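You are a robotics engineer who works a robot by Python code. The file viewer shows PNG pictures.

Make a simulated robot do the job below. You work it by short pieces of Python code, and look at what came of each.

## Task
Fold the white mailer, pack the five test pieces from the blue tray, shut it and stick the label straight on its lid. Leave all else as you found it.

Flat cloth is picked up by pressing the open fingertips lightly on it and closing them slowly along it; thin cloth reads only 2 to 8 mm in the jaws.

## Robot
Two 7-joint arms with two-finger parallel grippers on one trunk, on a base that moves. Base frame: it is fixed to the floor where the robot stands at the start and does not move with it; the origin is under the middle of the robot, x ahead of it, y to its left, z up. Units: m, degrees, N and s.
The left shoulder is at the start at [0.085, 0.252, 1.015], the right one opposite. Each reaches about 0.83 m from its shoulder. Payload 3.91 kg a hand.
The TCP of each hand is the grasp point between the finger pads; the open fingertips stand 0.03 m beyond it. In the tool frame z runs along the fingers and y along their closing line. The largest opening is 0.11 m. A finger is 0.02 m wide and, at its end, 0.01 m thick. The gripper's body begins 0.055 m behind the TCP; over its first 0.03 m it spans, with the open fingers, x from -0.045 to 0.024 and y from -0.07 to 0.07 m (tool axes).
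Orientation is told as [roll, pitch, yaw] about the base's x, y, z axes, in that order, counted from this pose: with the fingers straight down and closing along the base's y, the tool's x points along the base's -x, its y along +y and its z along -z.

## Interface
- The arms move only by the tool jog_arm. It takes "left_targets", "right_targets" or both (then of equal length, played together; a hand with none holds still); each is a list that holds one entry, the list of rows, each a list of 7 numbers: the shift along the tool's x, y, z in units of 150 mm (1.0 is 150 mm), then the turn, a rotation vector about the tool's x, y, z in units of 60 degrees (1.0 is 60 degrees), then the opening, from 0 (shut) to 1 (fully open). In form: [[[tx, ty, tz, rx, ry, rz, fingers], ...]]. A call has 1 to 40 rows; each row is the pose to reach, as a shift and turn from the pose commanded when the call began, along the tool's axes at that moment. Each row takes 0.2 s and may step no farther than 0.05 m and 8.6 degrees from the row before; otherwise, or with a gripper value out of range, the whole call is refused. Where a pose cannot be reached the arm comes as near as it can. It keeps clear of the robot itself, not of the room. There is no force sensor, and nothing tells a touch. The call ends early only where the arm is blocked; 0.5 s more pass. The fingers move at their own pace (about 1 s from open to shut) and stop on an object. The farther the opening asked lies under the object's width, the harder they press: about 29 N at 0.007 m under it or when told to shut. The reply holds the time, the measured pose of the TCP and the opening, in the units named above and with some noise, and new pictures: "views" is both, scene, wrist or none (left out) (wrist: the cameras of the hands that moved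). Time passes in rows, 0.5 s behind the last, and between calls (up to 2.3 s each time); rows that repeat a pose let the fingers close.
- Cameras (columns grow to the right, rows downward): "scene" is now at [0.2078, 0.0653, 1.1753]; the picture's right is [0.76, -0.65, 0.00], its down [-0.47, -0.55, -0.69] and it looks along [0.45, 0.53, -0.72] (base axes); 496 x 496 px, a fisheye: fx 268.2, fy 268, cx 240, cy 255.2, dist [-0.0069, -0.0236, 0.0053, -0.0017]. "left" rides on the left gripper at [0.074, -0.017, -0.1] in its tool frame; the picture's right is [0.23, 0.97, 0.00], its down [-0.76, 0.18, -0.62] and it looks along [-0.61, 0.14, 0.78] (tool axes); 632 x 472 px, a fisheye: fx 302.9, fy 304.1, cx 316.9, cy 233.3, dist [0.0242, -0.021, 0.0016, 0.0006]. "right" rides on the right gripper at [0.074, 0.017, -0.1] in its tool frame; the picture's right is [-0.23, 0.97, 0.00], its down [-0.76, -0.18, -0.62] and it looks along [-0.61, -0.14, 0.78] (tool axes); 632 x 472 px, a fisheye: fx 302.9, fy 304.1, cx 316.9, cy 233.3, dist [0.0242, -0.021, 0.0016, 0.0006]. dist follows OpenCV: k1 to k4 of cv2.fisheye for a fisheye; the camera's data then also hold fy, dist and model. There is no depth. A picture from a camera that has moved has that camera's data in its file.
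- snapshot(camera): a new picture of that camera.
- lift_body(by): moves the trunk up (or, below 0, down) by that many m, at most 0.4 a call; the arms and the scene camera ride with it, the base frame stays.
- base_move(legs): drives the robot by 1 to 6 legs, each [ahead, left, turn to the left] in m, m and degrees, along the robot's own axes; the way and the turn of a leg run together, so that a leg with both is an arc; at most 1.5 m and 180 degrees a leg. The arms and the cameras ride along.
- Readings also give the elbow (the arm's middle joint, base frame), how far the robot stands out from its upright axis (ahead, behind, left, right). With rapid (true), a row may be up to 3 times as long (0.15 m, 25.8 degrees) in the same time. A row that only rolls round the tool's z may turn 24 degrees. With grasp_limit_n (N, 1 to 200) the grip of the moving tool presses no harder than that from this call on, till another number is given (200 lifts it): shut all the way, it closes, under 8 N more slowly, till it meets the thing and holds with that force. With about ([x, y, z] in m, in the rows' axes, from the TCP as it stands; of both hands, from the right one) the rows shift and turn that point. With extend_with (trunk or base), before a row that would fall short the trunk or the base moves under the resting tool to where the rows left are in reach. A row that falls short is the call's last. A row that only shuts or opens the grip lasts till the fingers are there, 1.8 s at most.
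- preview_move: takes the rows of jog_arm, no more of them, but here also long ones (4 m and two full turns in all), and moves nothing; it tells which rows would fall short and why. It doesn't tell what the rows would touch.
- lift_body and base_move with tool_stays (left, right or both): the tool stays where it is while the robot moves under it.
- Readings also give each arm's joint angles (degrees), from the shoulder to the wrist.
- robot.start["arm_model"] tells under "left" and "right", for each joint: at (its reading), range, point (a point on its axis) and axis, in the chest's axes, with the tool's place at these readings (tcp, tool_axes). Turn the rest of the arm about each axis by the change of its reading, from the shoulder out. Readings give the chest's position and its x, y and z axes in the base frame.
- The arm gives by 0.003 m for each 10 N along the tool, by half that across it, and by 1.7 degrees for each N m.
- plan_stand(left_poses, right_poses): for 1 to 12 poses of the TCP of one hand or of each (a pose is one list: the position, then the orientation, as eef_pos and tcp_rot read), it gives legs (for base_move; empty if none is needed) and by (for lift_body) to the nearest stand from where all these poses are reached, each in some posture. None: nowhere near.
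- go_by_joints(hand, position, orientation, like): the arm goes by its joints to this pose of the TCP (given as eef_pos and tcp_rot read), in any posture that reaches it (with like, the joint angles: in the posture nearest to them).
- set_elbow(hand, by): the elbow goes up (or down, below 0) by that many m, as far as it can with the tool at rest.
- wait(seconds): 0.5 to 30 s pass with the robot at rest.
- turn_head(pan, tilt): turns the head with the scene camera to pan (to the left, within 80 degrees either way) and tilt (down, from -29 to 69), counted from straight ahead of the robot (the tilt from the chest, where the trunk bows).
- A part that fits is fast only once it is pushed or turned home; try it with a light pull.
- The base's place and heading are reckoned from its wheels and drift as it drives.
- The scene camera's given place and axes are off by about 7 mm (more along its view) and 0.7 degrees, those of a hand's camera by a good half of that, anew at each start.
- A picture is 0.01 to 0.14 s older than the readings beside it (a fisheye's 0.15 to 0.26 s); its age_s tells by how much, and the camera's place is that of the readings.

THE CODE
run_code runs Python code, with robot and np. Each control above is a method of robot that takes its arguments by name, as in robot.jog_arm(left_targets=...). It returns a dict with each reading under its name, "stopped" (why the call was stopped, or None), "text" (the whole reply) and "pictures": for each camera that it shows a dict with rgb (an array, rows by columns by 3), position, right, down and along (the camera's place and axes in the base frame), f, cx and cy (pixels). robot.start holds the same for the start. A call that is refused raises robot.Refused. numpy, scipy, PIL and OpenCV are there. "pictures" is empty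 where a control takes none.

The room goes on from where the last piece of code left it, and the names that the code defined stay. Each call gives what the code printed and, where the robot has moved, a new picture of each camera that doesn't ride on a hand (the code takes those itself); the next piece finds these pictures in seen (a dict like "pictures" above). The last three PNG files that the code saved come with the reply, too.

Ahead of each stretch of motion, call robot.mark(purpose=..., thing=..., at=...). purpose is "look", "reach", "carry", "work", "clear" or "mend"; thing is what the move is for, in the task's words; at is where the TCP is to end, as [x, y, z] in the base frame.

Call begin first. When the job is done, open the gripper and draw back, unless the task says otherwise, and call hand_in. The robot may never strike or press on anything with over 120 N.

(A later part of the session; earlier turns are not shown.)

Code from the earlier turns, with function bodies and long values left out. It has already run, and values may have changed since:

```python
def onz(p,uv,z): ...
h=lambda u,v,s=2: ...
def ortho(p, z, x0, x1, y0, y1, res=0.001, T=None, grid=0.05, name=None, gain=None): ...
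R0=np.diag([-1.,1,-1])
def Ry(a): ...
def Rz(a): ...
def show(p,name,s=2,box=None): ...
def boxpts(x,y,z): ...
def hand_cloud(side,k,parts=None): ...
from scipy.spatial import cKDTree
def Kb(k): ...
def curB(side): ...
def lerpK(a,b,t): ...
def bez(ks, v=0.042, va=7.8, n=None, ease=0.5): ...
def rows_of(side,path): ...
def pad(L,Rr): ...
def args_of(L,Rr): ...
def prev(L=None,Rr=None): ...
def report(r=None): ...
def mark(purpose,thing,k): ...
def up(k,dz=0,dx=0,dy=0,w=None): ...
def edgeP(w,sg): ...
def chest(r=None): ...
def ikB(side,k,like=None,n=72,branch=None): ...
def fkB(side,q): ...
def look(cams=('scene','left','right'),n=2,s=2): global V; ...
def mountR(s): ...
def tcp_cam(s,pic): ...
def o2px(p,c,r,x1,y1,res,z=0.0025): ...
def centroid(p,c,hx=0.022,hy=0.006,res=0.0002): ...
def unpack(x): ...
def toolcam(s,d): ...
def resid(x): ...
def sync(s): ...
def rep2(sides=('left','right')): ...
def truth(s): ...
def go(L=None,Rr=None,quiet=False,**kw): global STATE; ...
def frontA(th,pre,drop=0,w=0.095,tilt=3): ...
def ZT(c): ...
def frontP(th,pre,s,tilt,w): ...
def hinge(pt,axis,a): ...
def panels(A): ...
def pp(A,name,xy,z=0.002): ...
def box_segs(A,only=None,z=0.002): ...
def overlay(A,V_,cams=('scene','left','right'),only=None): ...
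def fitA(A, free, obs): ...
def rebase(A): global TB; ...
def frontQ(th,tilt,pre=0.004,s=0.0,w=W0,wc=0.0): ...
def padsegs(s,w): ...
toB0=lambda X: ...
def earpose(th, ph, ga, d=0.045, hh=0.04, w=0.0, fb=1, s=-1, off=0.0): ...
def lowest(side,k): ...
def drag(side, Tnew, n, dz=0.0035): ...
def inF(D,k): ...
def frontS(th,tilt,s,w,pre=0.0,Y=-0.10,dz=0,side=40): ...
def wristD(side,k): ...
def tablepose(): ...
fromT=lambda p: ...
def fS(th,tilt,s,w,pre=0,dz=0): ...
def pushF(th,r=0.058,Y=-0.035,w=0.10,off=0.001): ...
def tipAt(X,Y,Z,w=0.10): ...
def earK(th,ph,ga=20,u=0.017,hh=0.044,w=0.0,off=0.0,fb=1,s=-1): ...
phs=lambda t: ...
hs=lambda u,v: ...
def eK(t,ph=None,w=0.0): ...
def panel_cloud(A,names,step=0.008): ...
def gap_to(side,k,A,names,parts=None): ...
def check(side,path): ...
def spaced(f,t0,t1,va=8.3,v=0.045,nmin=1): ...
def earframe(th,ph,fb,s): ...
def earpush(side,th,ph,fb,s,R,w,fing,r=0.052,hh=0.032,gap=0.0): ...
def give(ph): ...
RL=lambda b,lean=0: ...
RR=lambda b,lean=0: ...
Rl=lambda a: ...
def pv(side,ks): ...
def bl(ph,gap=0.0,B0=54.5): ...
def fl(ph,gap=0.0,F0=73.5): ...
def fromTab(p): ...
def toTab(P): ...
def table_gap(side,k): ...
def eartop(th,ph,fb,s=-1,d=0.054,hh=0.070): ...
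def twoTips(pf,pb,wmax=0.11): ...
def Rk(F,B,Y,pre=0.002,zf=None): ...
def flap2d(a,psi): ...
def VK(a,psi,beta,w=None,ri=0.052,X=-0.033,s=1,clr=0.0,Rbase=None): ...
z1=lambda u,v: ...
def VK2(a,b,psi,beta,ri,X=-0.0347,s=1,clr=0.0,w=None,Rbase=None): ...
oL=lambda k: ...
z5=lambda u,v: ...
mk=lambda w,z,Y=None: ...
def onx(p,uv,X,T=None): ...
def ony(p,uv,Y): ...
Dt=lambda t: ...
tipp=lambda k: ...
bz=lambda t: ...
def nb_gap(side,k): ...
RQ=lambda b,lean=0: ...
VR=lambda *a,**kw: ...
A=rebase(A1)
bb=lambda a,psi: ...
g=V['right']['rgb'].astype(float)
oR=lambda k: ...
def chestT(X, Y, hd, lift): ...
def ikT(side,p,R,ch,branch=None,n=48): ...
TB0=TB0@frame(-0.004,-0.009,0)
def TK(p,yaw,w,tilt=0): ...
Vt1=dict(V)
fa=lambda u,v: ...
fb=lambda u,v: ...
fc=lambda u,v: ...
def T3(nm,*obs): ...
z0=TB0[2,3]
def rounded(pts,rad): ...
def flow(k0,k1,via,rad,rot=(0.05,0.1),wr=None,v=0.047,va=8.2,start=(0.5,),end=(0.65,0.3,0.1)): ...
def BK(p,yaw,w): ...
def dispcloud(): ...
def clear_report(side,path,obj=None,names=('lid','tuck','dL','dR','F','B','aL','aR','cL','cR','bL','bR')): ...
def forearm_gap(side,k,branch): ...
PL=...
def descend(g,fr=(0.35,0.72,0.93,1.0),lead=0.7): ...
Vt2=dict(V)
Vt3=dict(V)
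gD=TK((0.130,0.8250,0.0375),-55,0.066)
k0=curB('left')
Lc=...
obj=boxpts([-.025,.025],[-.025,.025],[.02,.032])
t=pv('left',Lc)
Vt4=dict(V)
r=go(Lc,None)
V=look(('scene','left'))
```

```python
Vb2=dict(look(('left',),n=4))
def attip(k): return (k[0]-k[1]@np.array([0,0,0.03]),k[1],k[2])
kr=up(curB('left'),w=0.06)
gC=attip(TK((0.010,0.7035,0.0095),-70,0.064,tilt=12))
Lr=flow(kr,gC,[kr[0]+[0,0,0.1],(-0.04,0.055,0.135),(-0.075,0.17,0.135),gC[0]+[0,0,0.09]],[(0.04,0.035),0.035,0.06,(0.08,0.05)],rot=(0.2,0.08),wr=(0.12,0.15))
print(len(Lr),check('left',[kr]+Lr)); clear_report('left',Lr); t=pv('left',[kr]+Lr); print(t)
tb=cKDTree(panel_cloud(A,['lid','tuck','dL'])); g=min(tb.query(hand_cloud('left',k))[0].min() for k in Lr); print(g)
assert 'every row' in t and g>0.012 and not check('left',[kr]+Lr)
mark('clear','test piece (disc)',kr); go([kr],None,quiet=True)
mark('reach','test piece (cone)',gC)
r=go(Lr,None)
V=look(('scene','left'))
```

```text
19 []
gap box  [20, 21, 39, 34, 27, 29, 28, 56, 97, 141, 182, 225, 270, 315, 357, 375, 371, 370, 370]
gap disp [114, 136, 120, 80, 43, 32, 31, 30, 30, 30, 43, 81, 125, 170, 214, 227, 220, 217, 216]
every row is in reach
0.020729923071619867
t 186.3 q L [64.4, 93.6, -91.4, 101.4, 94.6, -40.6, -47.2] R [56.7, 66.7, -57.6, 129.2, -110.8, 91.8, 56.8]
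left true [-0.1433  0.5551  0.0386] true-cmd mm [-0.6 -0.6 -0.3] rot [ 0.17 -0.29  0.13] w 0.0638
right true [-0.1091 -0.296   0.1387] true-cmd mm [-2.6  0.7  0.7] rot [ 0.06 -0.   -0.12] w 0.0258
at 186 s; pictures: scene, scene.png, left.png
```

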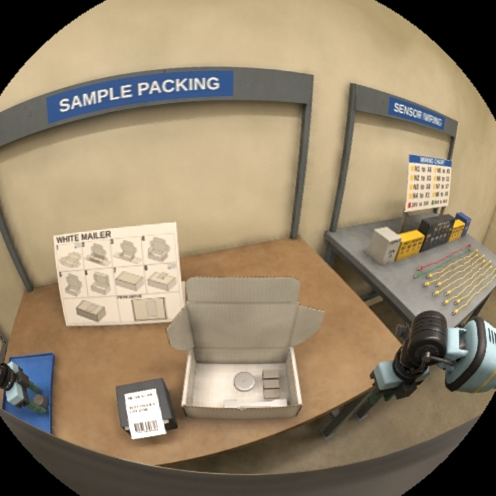

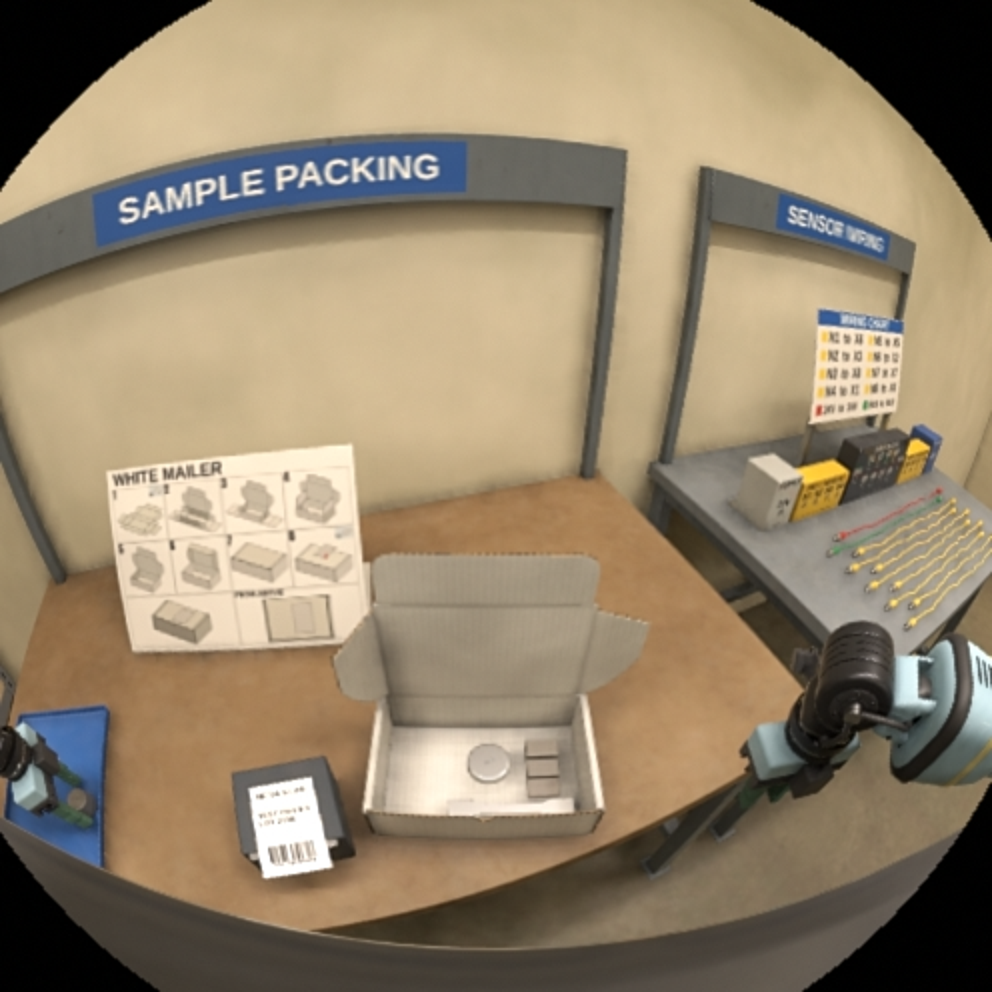

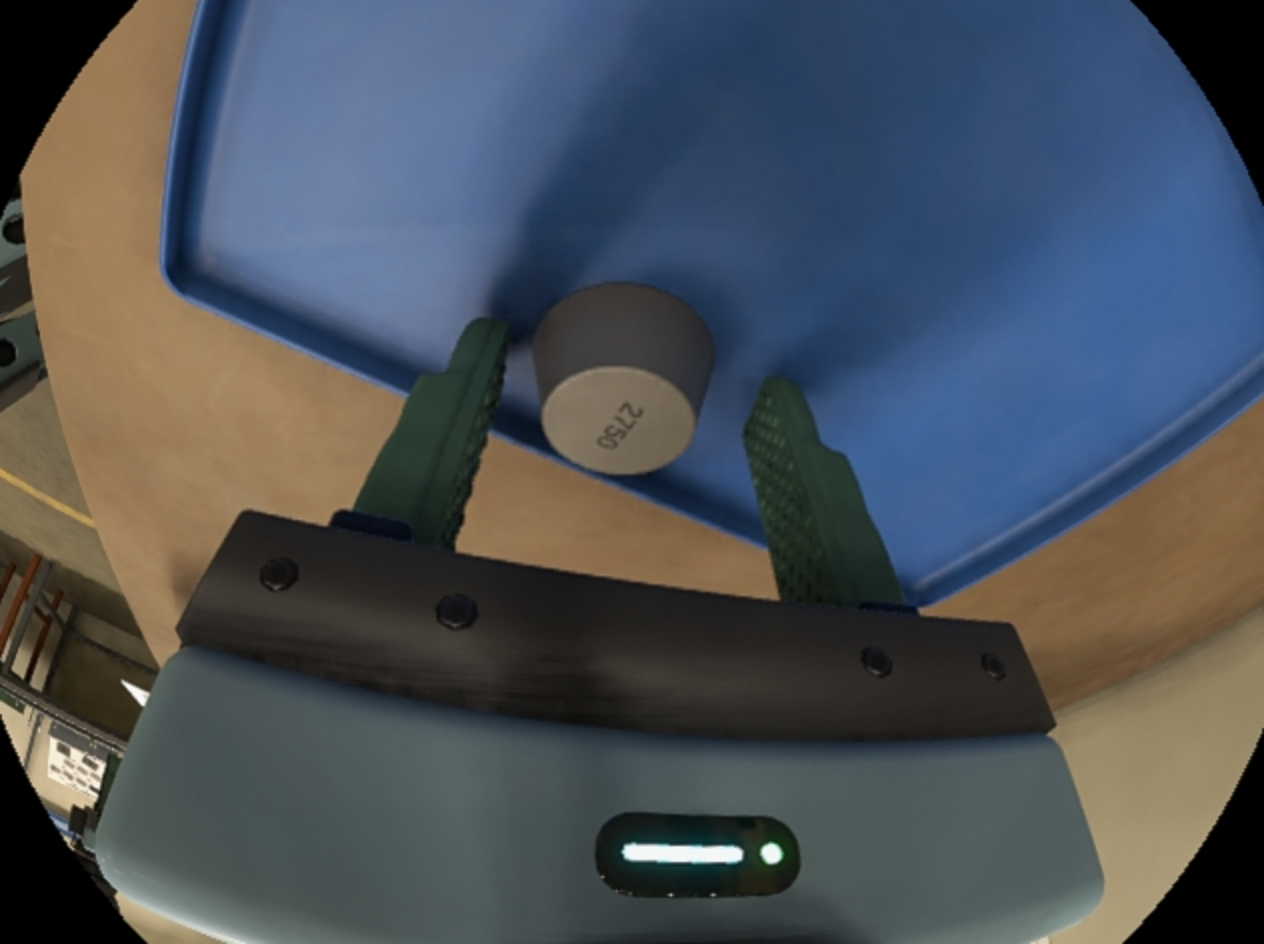

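```python
r=go([up(gC,w=0)],None,quiet=True); print(r['left_width'])
V=look(('left',))
k0=curB('left'); PL['cone']=attip((np.array([0.017,0.064,0.0075]),Ry(-12)@R0,0))
Lc=flow(k0,PL['cone'],[k0[0]+[0,0,0.1],(-0.06,0.14,0.138),PL['cone'][0]+[-0.006,0,0.1]],[(0.07,0.12),0.05,(0.04,0.035)],rot=(0.06,0.25))
obj=boxpts([-.023,.023],[-.023,.023],[.01,.035])
print(len(Lc),check('left',Lc)); clear_report('left',Lc,obj); t=pv('left',Lc); print(t)
tb=cKDTree(panel_cloud(A,['lid','tuck','dL'])); print([round(tb.query(hand_cloud('left',k))[0].min(),3) for k in Lc])
```

```text
0.0437
17 []
gap box  [372, 368, 333, 286, 238, 192, 148, 108, 78, 43, 21, 20, 5, 8, 6, 5, 6]
gap disp [221, 221, 184, 141, 98, 58, 36, 27, 27, 27, 26, 44, 78, 72, 49, 41, 39]
every row is in reach
[np.float64(0.391), np.float64(0.378), np.float64(0.335), np.float64(0.287), np.float64(0.239), np.float64(0.193), np.float64(0.149), np.float64(0.109), np.float64(0.078), np.float64(0.063), np.float64(0.049), np.float64(0.024), np.float64(0.005), np.float64(0.008), np.float64(0.007), np.float64(0.006), np.float64(0.006)]
at 187 s; pictures: scene, left.png
```

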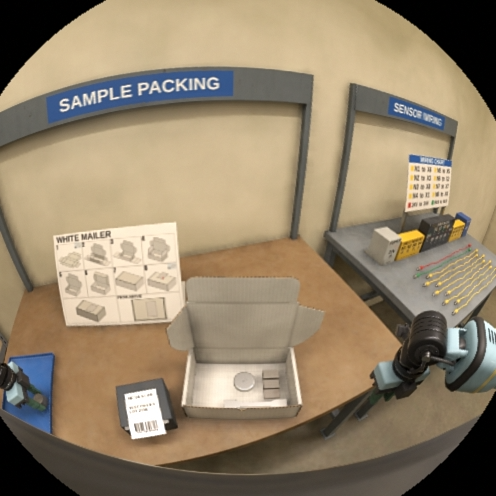

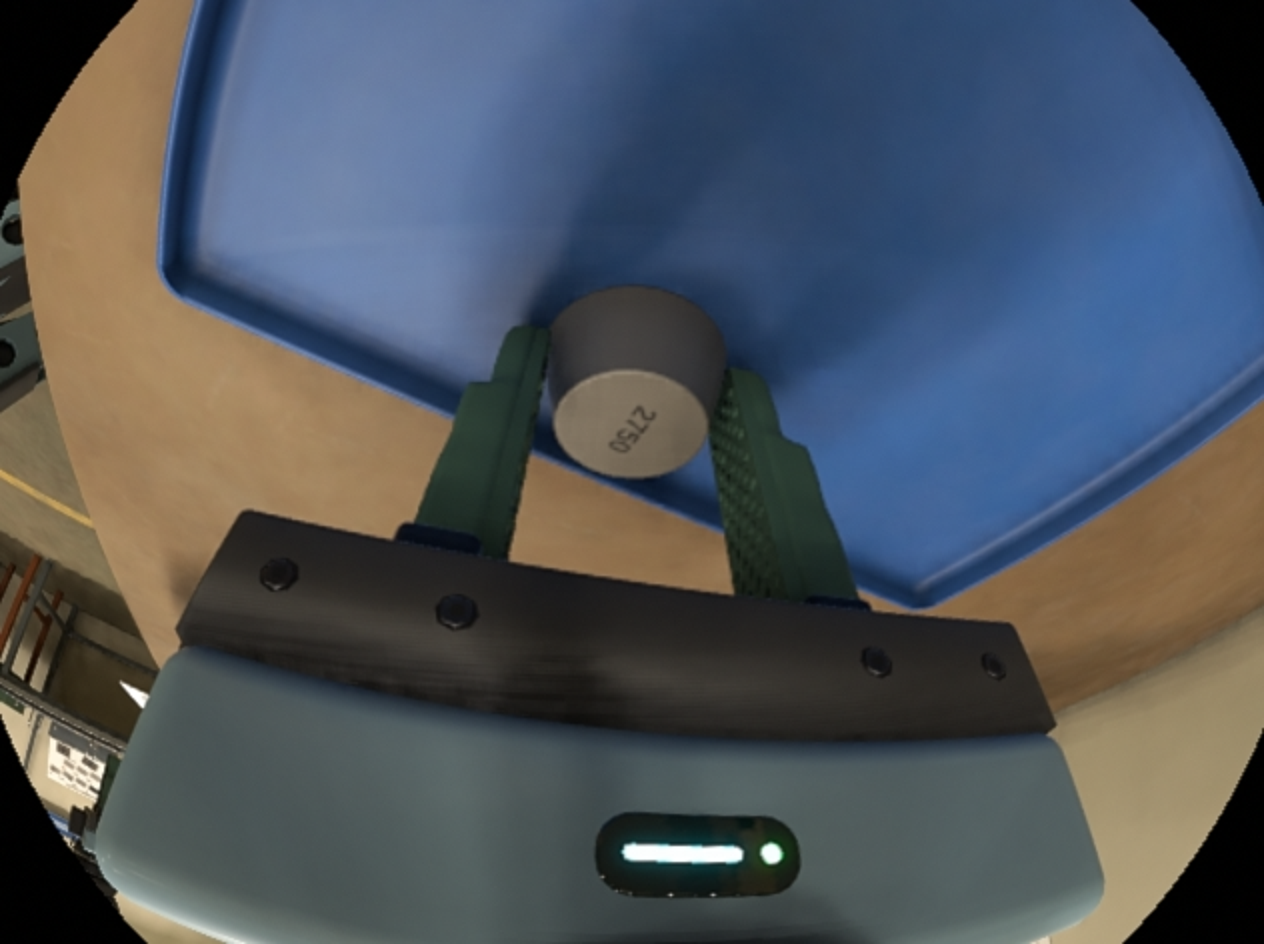

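```python
PL['cone']=attip((np.array([0.009,0.063,0.0075]),Rz(10)@Ry(-12)@R0,0))
Lc=flow(k0,PL['cone'],[k0[0]+[0,0,0.1],(-0.065,0.13,0.14),PL['cone'][0]+[-0.014,-0.003,0.1]],[(0.07,0.12),0.04,(0.035,0.035)],rot=(0.06,0.2))
print(len(Lc),check('left',Lc)); clear_report('left',Lc,obj); t=pv('left',Lc); print(t)
g=min(tb.query(hand_cloud('left',k))[0].min() for k in Lc); print(g)
assert 'every row' in t and g>0.012 and not check('left',Lc)
mark('carry','test piece (cone)',PL['cone'])
r=go(Lc,None)
V=look(('scene','left'))
```

```text
17 []
gap box  [372, 368, 333, 286, 238, 192, 149, 109, 80, 41, 23, 22, 23, 18, 18, 13, 8]
gap disp [221, 221, 184, 141, 98, 59, 38, 28, 28, 28, 28, 46, 80, 72, 50, 43, 41]
every row is in reach
0.01844416604097068
t 191.0 q L [72.0, 19.4, -85.7, 95.5, 46.8, -85.5, 87.4] R [57.2, 66.9, -57.2, 129.7, -110.5, 92.1, 57.0]
left true [0.0029 0.0593 0.0358] true-cmd mm [ 0.  -2.6 -1. ] rot [-0.14 -0.25 -0.06] w 0.0437
right true [-0.1093 -0.2958  0.1389] true-cmd mm [-2.7  0.9  1. ] rot [ 0.05 -0.03 -0.12] w 0.0258
at 191 s; pictures: scene, scene.png, left.png
```

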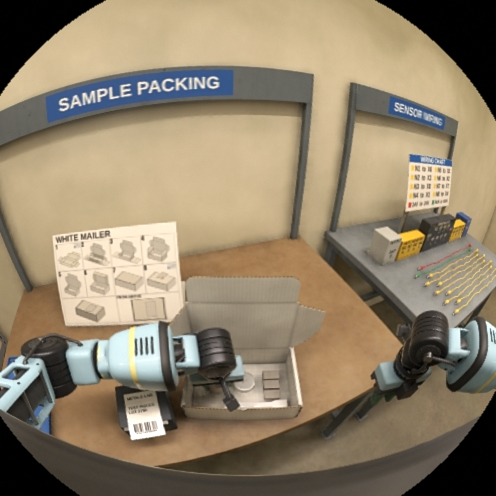

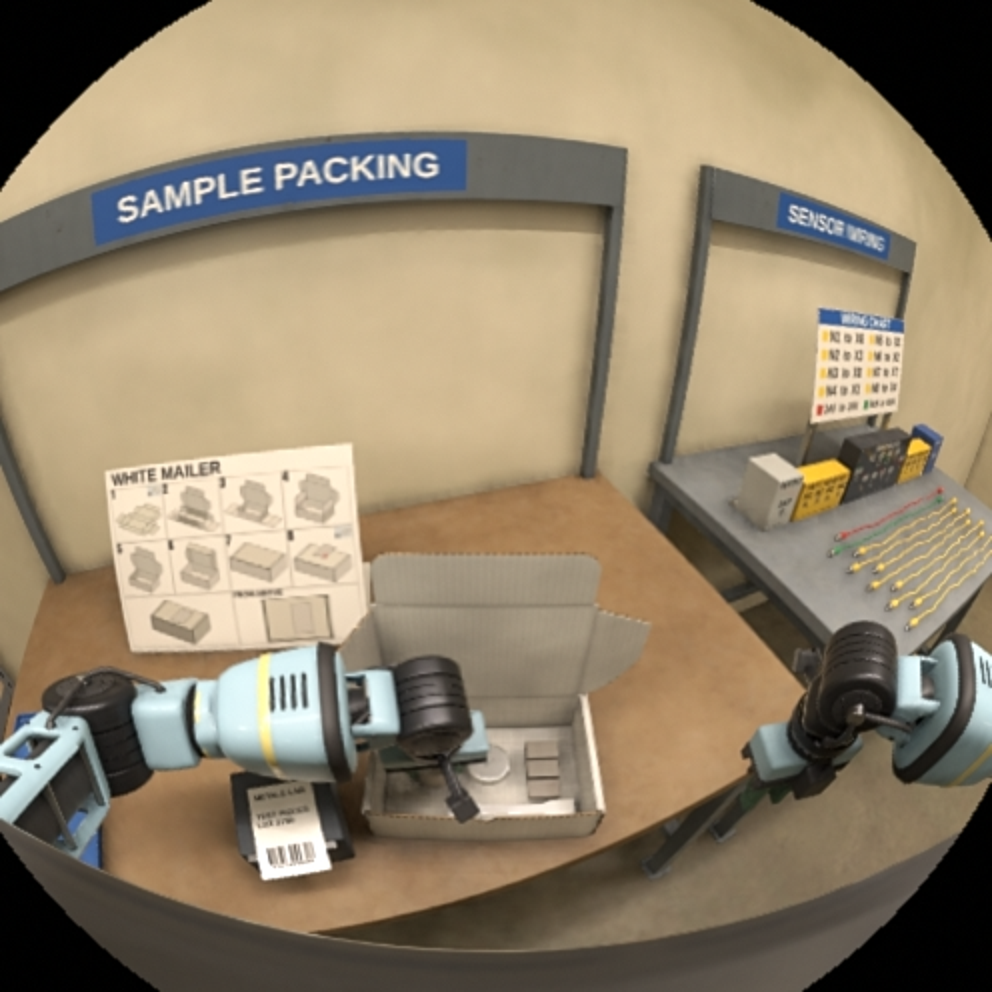

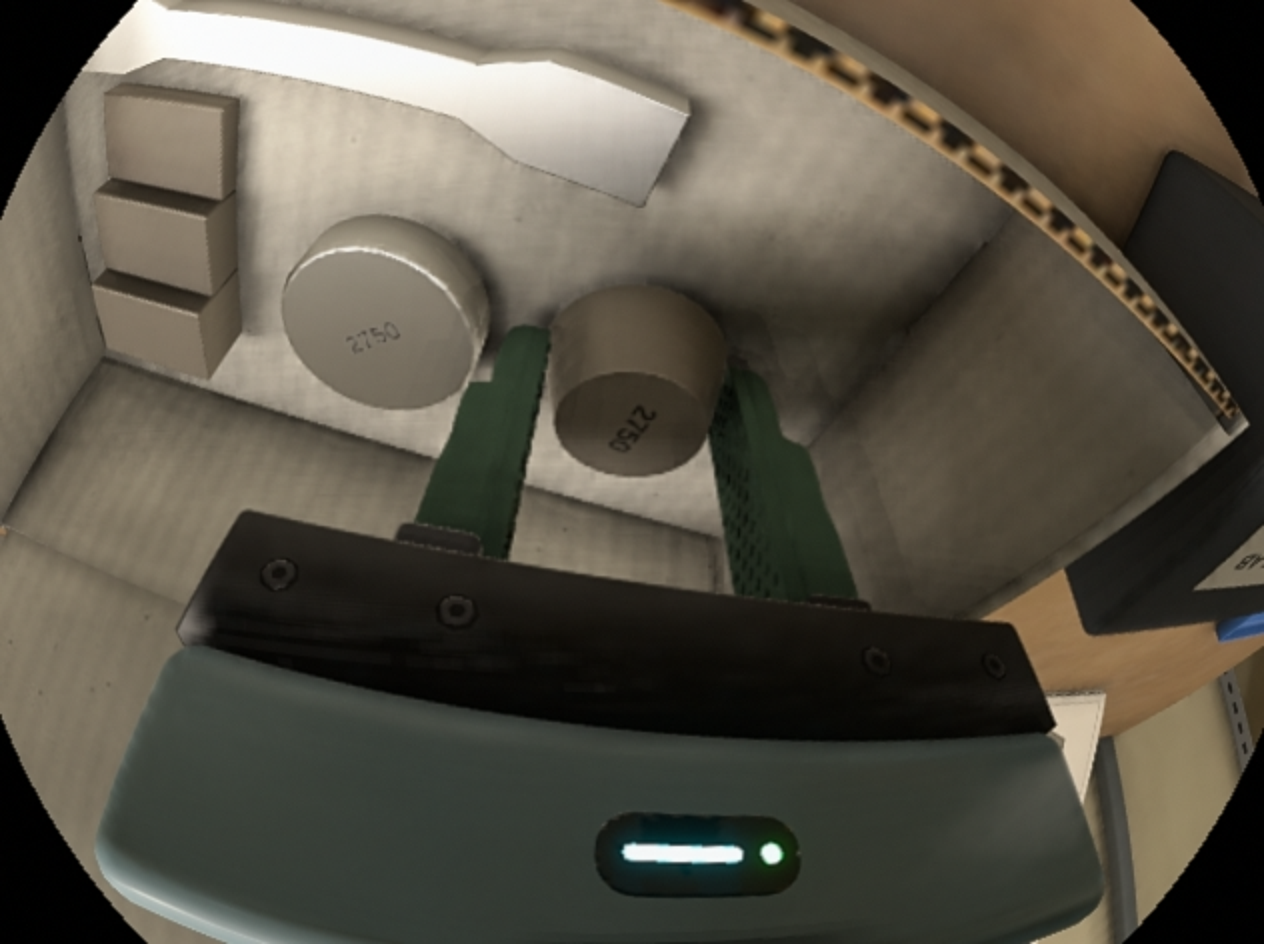

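```python
kr=up(curB('left'),w=0.049)
hC=TK((-0.08,0.837,0.085),-7,0.052)
Lr=flow(kr,hC,[kr[0]+[-0.014,-0.002,0.1],(-0.07,0.13,0.138),hC[0]+[0.012,-0.03,0.05]],[(0.05,0.035),0.04,(0.1,0.04)],rot=(0.12,0.04),wr=(0.12,0.15),end=(0.6,0.25,0.05))
print(len(Lr),check('left',[kr]+Lr)); clear_report('left',Lr); t=pv('left',[kr]+Lr); print(t)
g=min(tb.query(hand_cloud('left',k))[0].min() for k in Lr); print(g, wristD('left',hC), ikB('left',hC,branch=-1))
assert 'every row' in t and g>0.012 and not check('left',[kr]+Lr)
mark('clear','test piece (cone)',kr); go([kr],None,quiet=True)
mark('reach','test piece (cube)',hC)
r=go(Lr,None)
V=look(('scene','left'),n=4); Vt5=dict(V)
ortho(V['left'],0.028,-0.14,-0.03,0.78,0.9,res=0.00015,T=TB0,name='o.png',grid=0.01)
```

```text
19 []
gap box  [18, 19, 28, 31, 29, 46, 86, 126, 165, 207, 250, 294, 337, 380, 422, 460, 474, 479, 480]
gap disp [53, 74, 61, 35, 34, 34, 34, 34, 39, 72, 114, 158, 202, 239, 277, 312, 324, 328, 329]
every row is in reach
0.018031677920522286 0.4348356139766733 (36, array([ 59., 111., -92., 106.,  95., -43.,   5.]), array([-0.47,  0.59,  0.5 ]))
t 195.8 q L [62.6, 112.5, -94.2, 106.6, 94.1, -44.0, 5.7] R [57.4, 67.0, -57.0, 129.9, -110.4, 92.2, 57.1]
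left true [-0.2708  0.6449  0.0846] true-cmd mm [-1.8 -0.7 -0.4] rot [ 0.25 -0.27  0.23] w 0.0516
right true [-0.1091 -0.296   0.1386] true-cmd mm [-2.6  0.7  0.6] rot [ 0.05  0.01 -0.12] w 0.0258
at 196 s; pictures: scene, scene.png, left.png, o.png
```

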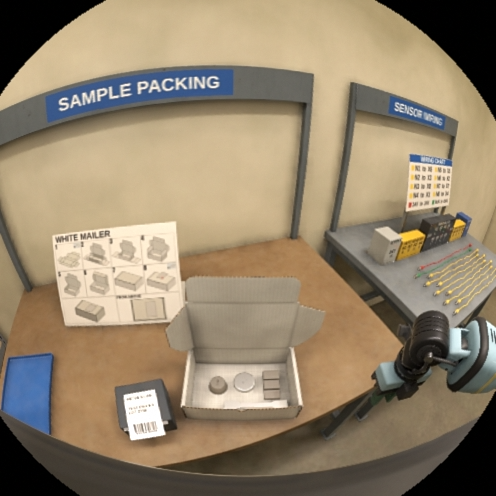

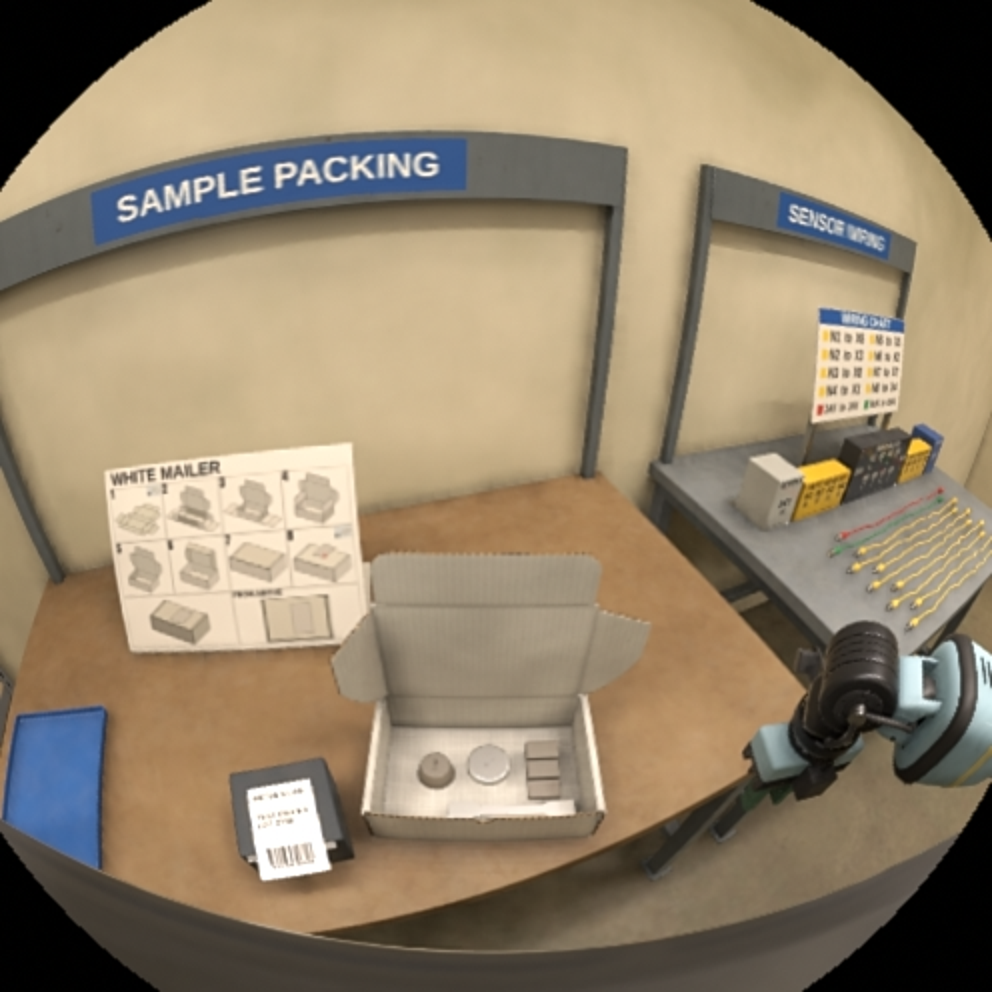

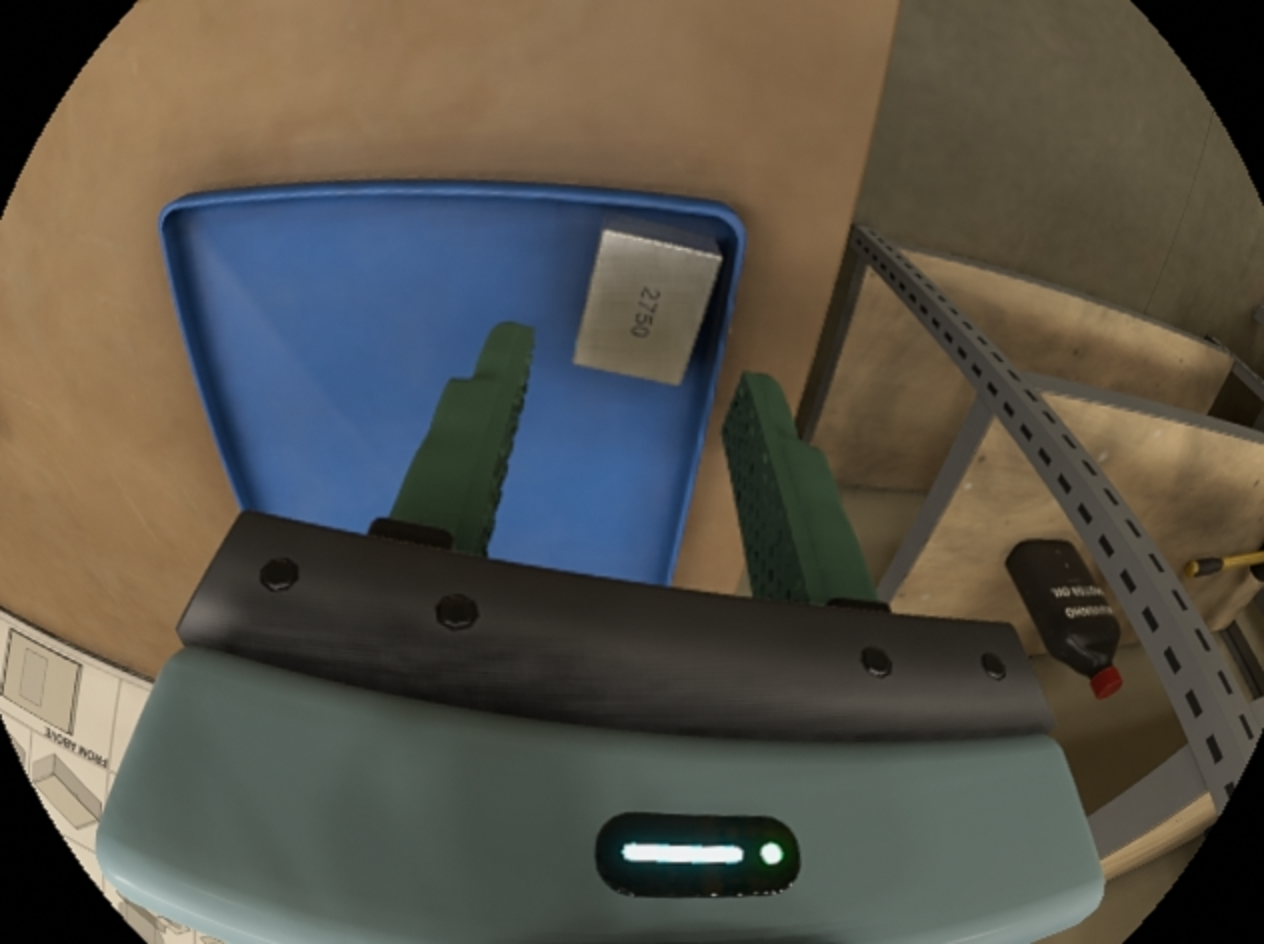

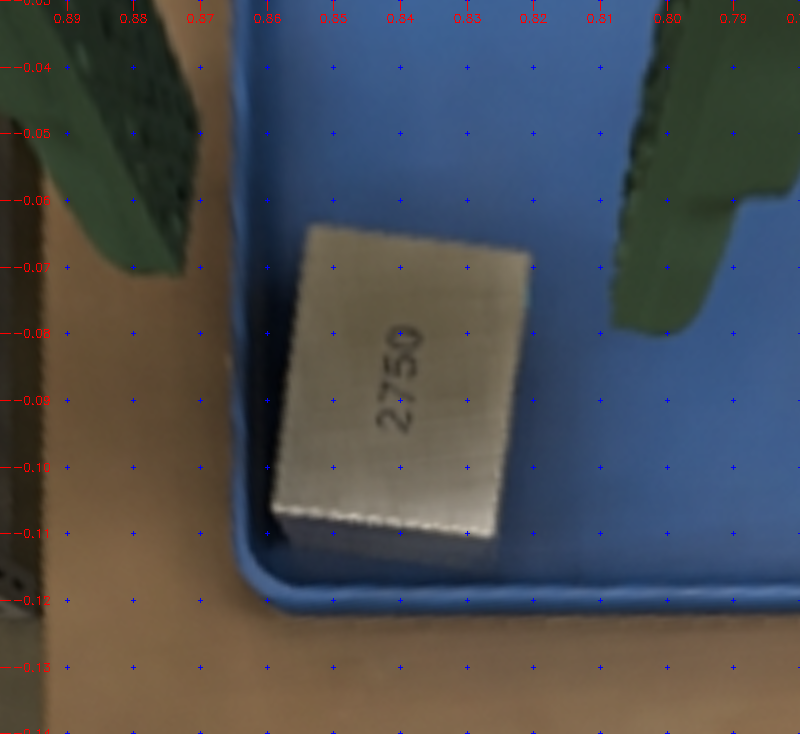

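```python
P5=Vt5['left']
T3('cube fr',(Vt1['left'],fb(986,166)),(Vt2['left'],h(843,28)),(P5,h(574,362)))
T3('cube fl',(Vt1['left'],fb(1236,203)),(Vt2['left'],h(999,67)),(P5,h(680,384)))
# rim height: left rim ridge seen from several views
for z in (0.010,0.014,0.018,0.022):
    print(z,'rimL',toB0(onz(P5,h(722,370),z0+z))[0][:2],toB0(onz(Vt1['left'],h(899,130),z0+z))[0][:2],toB0(onz(Vt3['left'],h(1130,310),z0+z))[0][:2],toB0(onz(Vt4['left'],h(700,200),z0+z))[0][:2],
      'rimNear',toB0(onz(P5,h(500,193),z0+z))[0][:2],toB0(onz(Vt1['left'],h(335,3),z0+z))[0][:2])
for z in (0.02,0.024,0.028): print(z,toB0(onz(P5,[h(574,362),h(680,384),h(722,256),h(603,229)],z0+z))[:,:2].round(4).tolist())
print('bottom near',toB0(onz(P5,[h(608,212),h(714,238)],z0+0.004))[:,:2])
show(P5,'a.png',6,(270,85,390,205))
```

```text
cube fr [-0.0641  0.8211  0.0216] [array([ 0.6, -1. ]), array([-2.7,  0.3]), array([0.8, 1. ])]
cube fl [-0.0596  0.8555  0.0218] [array([ 0.5, -1.2]), array([-2.3,  0.2]), array([0.6, 1.2])]
0.01 rimL [-0.0607  0.8703] [-0.0399  0.8695] [0.0982 0.871 ] [0.1048 0.8651] rimNear [-0.1141  0.7943] [-0.1132  0.6761]
0.014 rimL [-0.0629  0.8694] [-0.0404  0.8678] [0.0975 0.8664] [0.1038 0.8654] rimNear [-0.1151  0.795 ] [-0.1124  0.6779]
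0.018 rimL [-0.0651  0.8684] [-0.041   0.8661] [0.0969 0.8618] [0.1027 0.8657] rimNear [-0.1161  0.7958] [-0.1117  0.6798]
0.022 rimL [-0.0673  0.8675] [-0.0416  0.8644] [0.0962 0.8572] [0.1017 0.866 ] rimNear [-0.1171  0.7965] [-0.1109  0.6816]
0.02 [[-0.0638, 0.8205], [-0.0594, 0.8553], [-0.1041, 0.8608], [-0.1081, 0.8259]]
0.024 [[-0.0661, 0.8207], [-0.0618, 0.8546], [-0.1054, 0.8601], [-0.1093, 0.8259]]
0.028 [[-0.0684, 0.8209], [-0.0641, 0.854], [-0.1067, 0.8593], [-0.1106, 0.826]]
bottom near [[-0.109   0.8267]
 [-0.1045  0.8604]]
at 196 s; pictures: a.png
```

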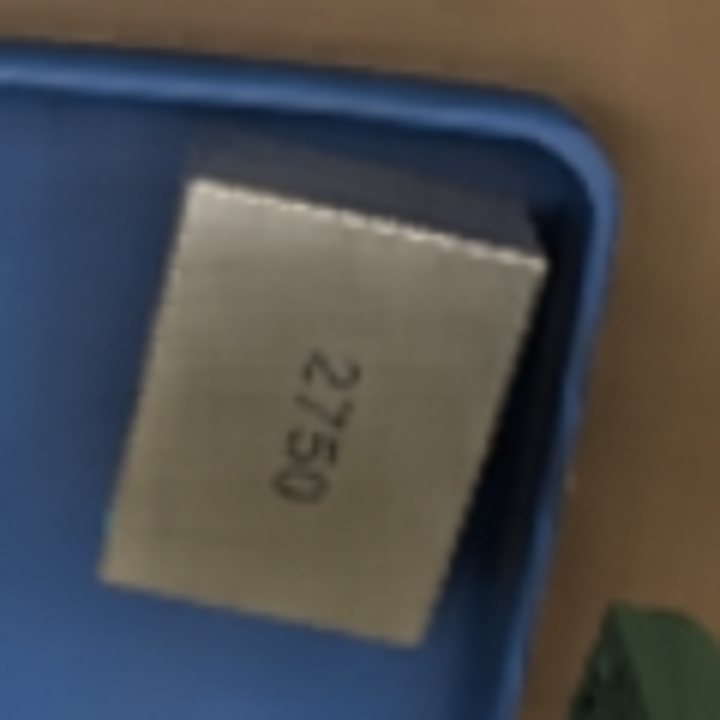

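```python
gK=TK((-0.0835,0.8412,0.0457),-7.2,0.048)
Lp=descend(gK,fr=(0.55,0.9,1.0))
print(check('left',Lp))
mark('reach','test piece (block)',gK)
r=go(Lp+[up(gK,w=0)],None)
V=look(('left',))
k0=curB('left'); PL['cube']=BK((-0.042,0.082,0.0437),0,0)
Lc=flow(k0,PL['cube'],[k0[0]+[0,0,0.1],(-0.075,0.17,0.148),PL['cube'][0]+[0,0,0.1]],[(0.07,0.12),0.04,(0.035,0.035)],rot=(0.06,0.2))
obj=boxpts([-.023,.023],[-.018,.018],[.023,.042])
print(len(Lc),check('left',Lc)); clear_report('left',Lc,obj); t=pv('left',Lc); print(t)
g=min(tb.query(hand_cloud('left',k))[0].min() for k in Lc); print(g)
```

```text
[]
t 197.2 q L [63.2, 107.7, -100.6, 102.2, 93.2, -38.7, 5.1] R [57.1, 66.9, -57.3, 129.6, -110.6, 92.0, 57.0]
left true [-0.276   0.6474  0.0449] true-cmd mm [-2.3 -1.  -0.8] rot [ 0.06 -0.19  0.09] w 0.0343
right true [-0.1092 -0.2959  0.1386] true-cmd mm [-2.7  0.8  0.6] rot [ 0.06  0.01 -0.12] w 0.0258
19 []
gap box  [482, 477, 444, 402, 358, 312, 267, 222, 179, 137, 100, 75, 40, 27, 20, 17, 16, 16, 16]
gap disp [330, 328, 300, 262, 223, 187, 147, 103, 60, 33, 33, 33, 33, 32, 50, 55, 45, 31, 27]
every row is in reach
0.02267674539388872
at 197 s; pictures: scene, left.png
```

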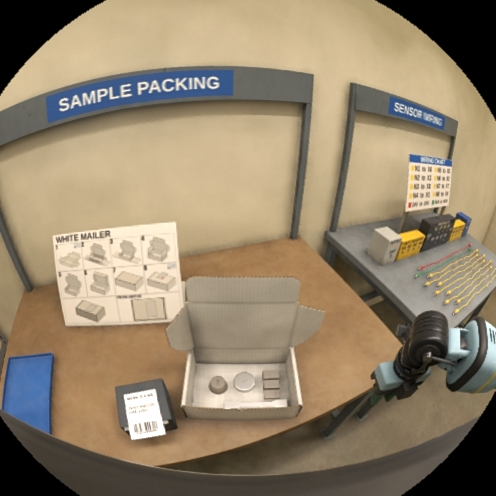

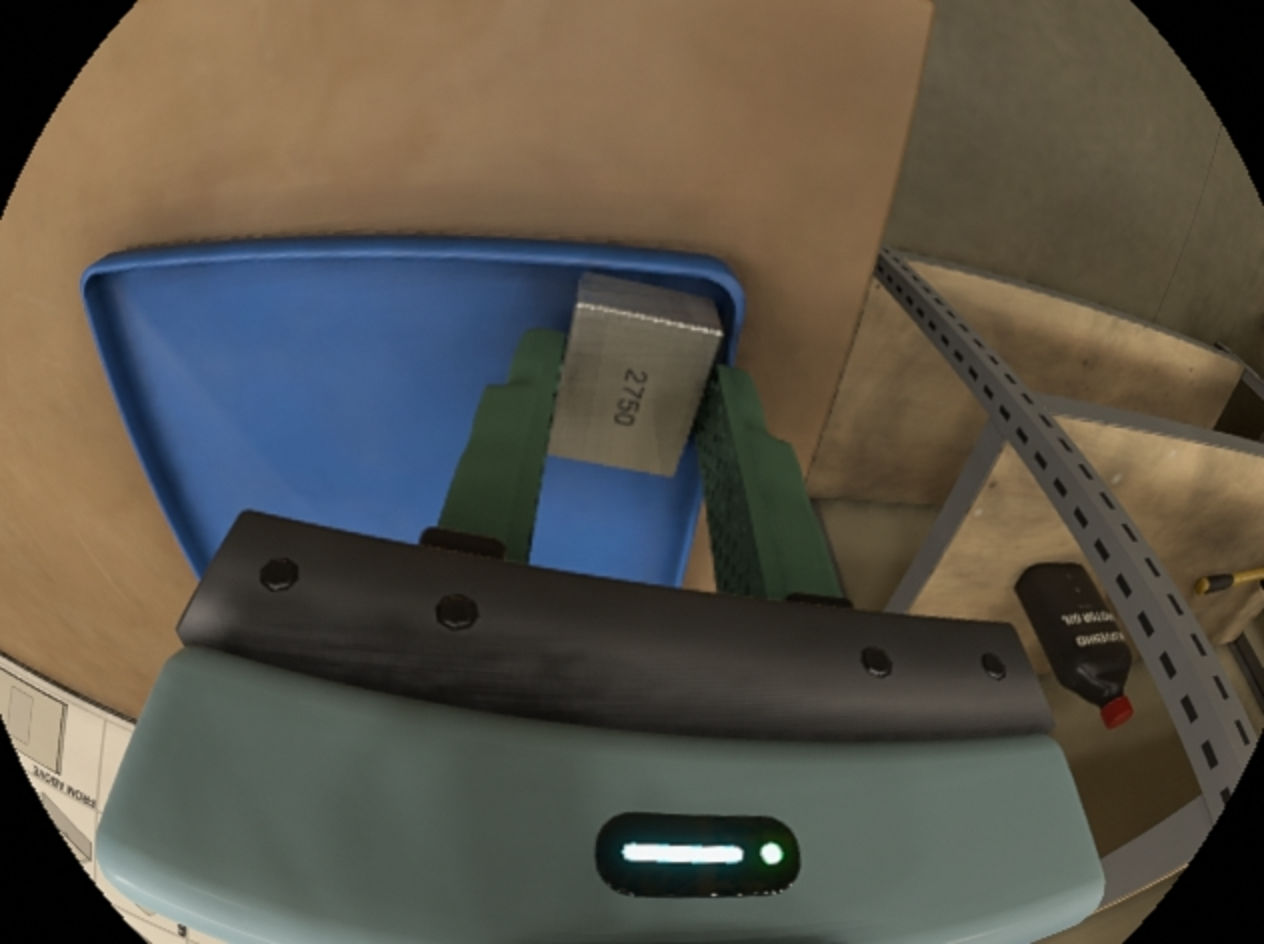

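```python
mark('carry','test piece (block)',PL['cube'])
r=go(Lc,None)
V=look(n=4); Vb3=dict(V)
```

```text
t 201.4 q L [70.3, 23.6, -82.1, 100.3, 58.2, -89.1, 75.4] R [57.2, 66.9, -57.2, 129.7, -110.5, 92.0, 57.0]
left true [-0.0395  0.0787  0.0449] true-cmd mm [ 2.5 -3.3  1.2] rot [ 0.13 -0.21  0.11] w 0.0343
right true [-0.1097 -0.2961  0.1384] true-cmd mm [-3.1  0.6  0.4] rot [ 0.06  0.02 -0.12] w 0.0258
at 201 s; pictures: scene, scene.png, left.png, right.png
```

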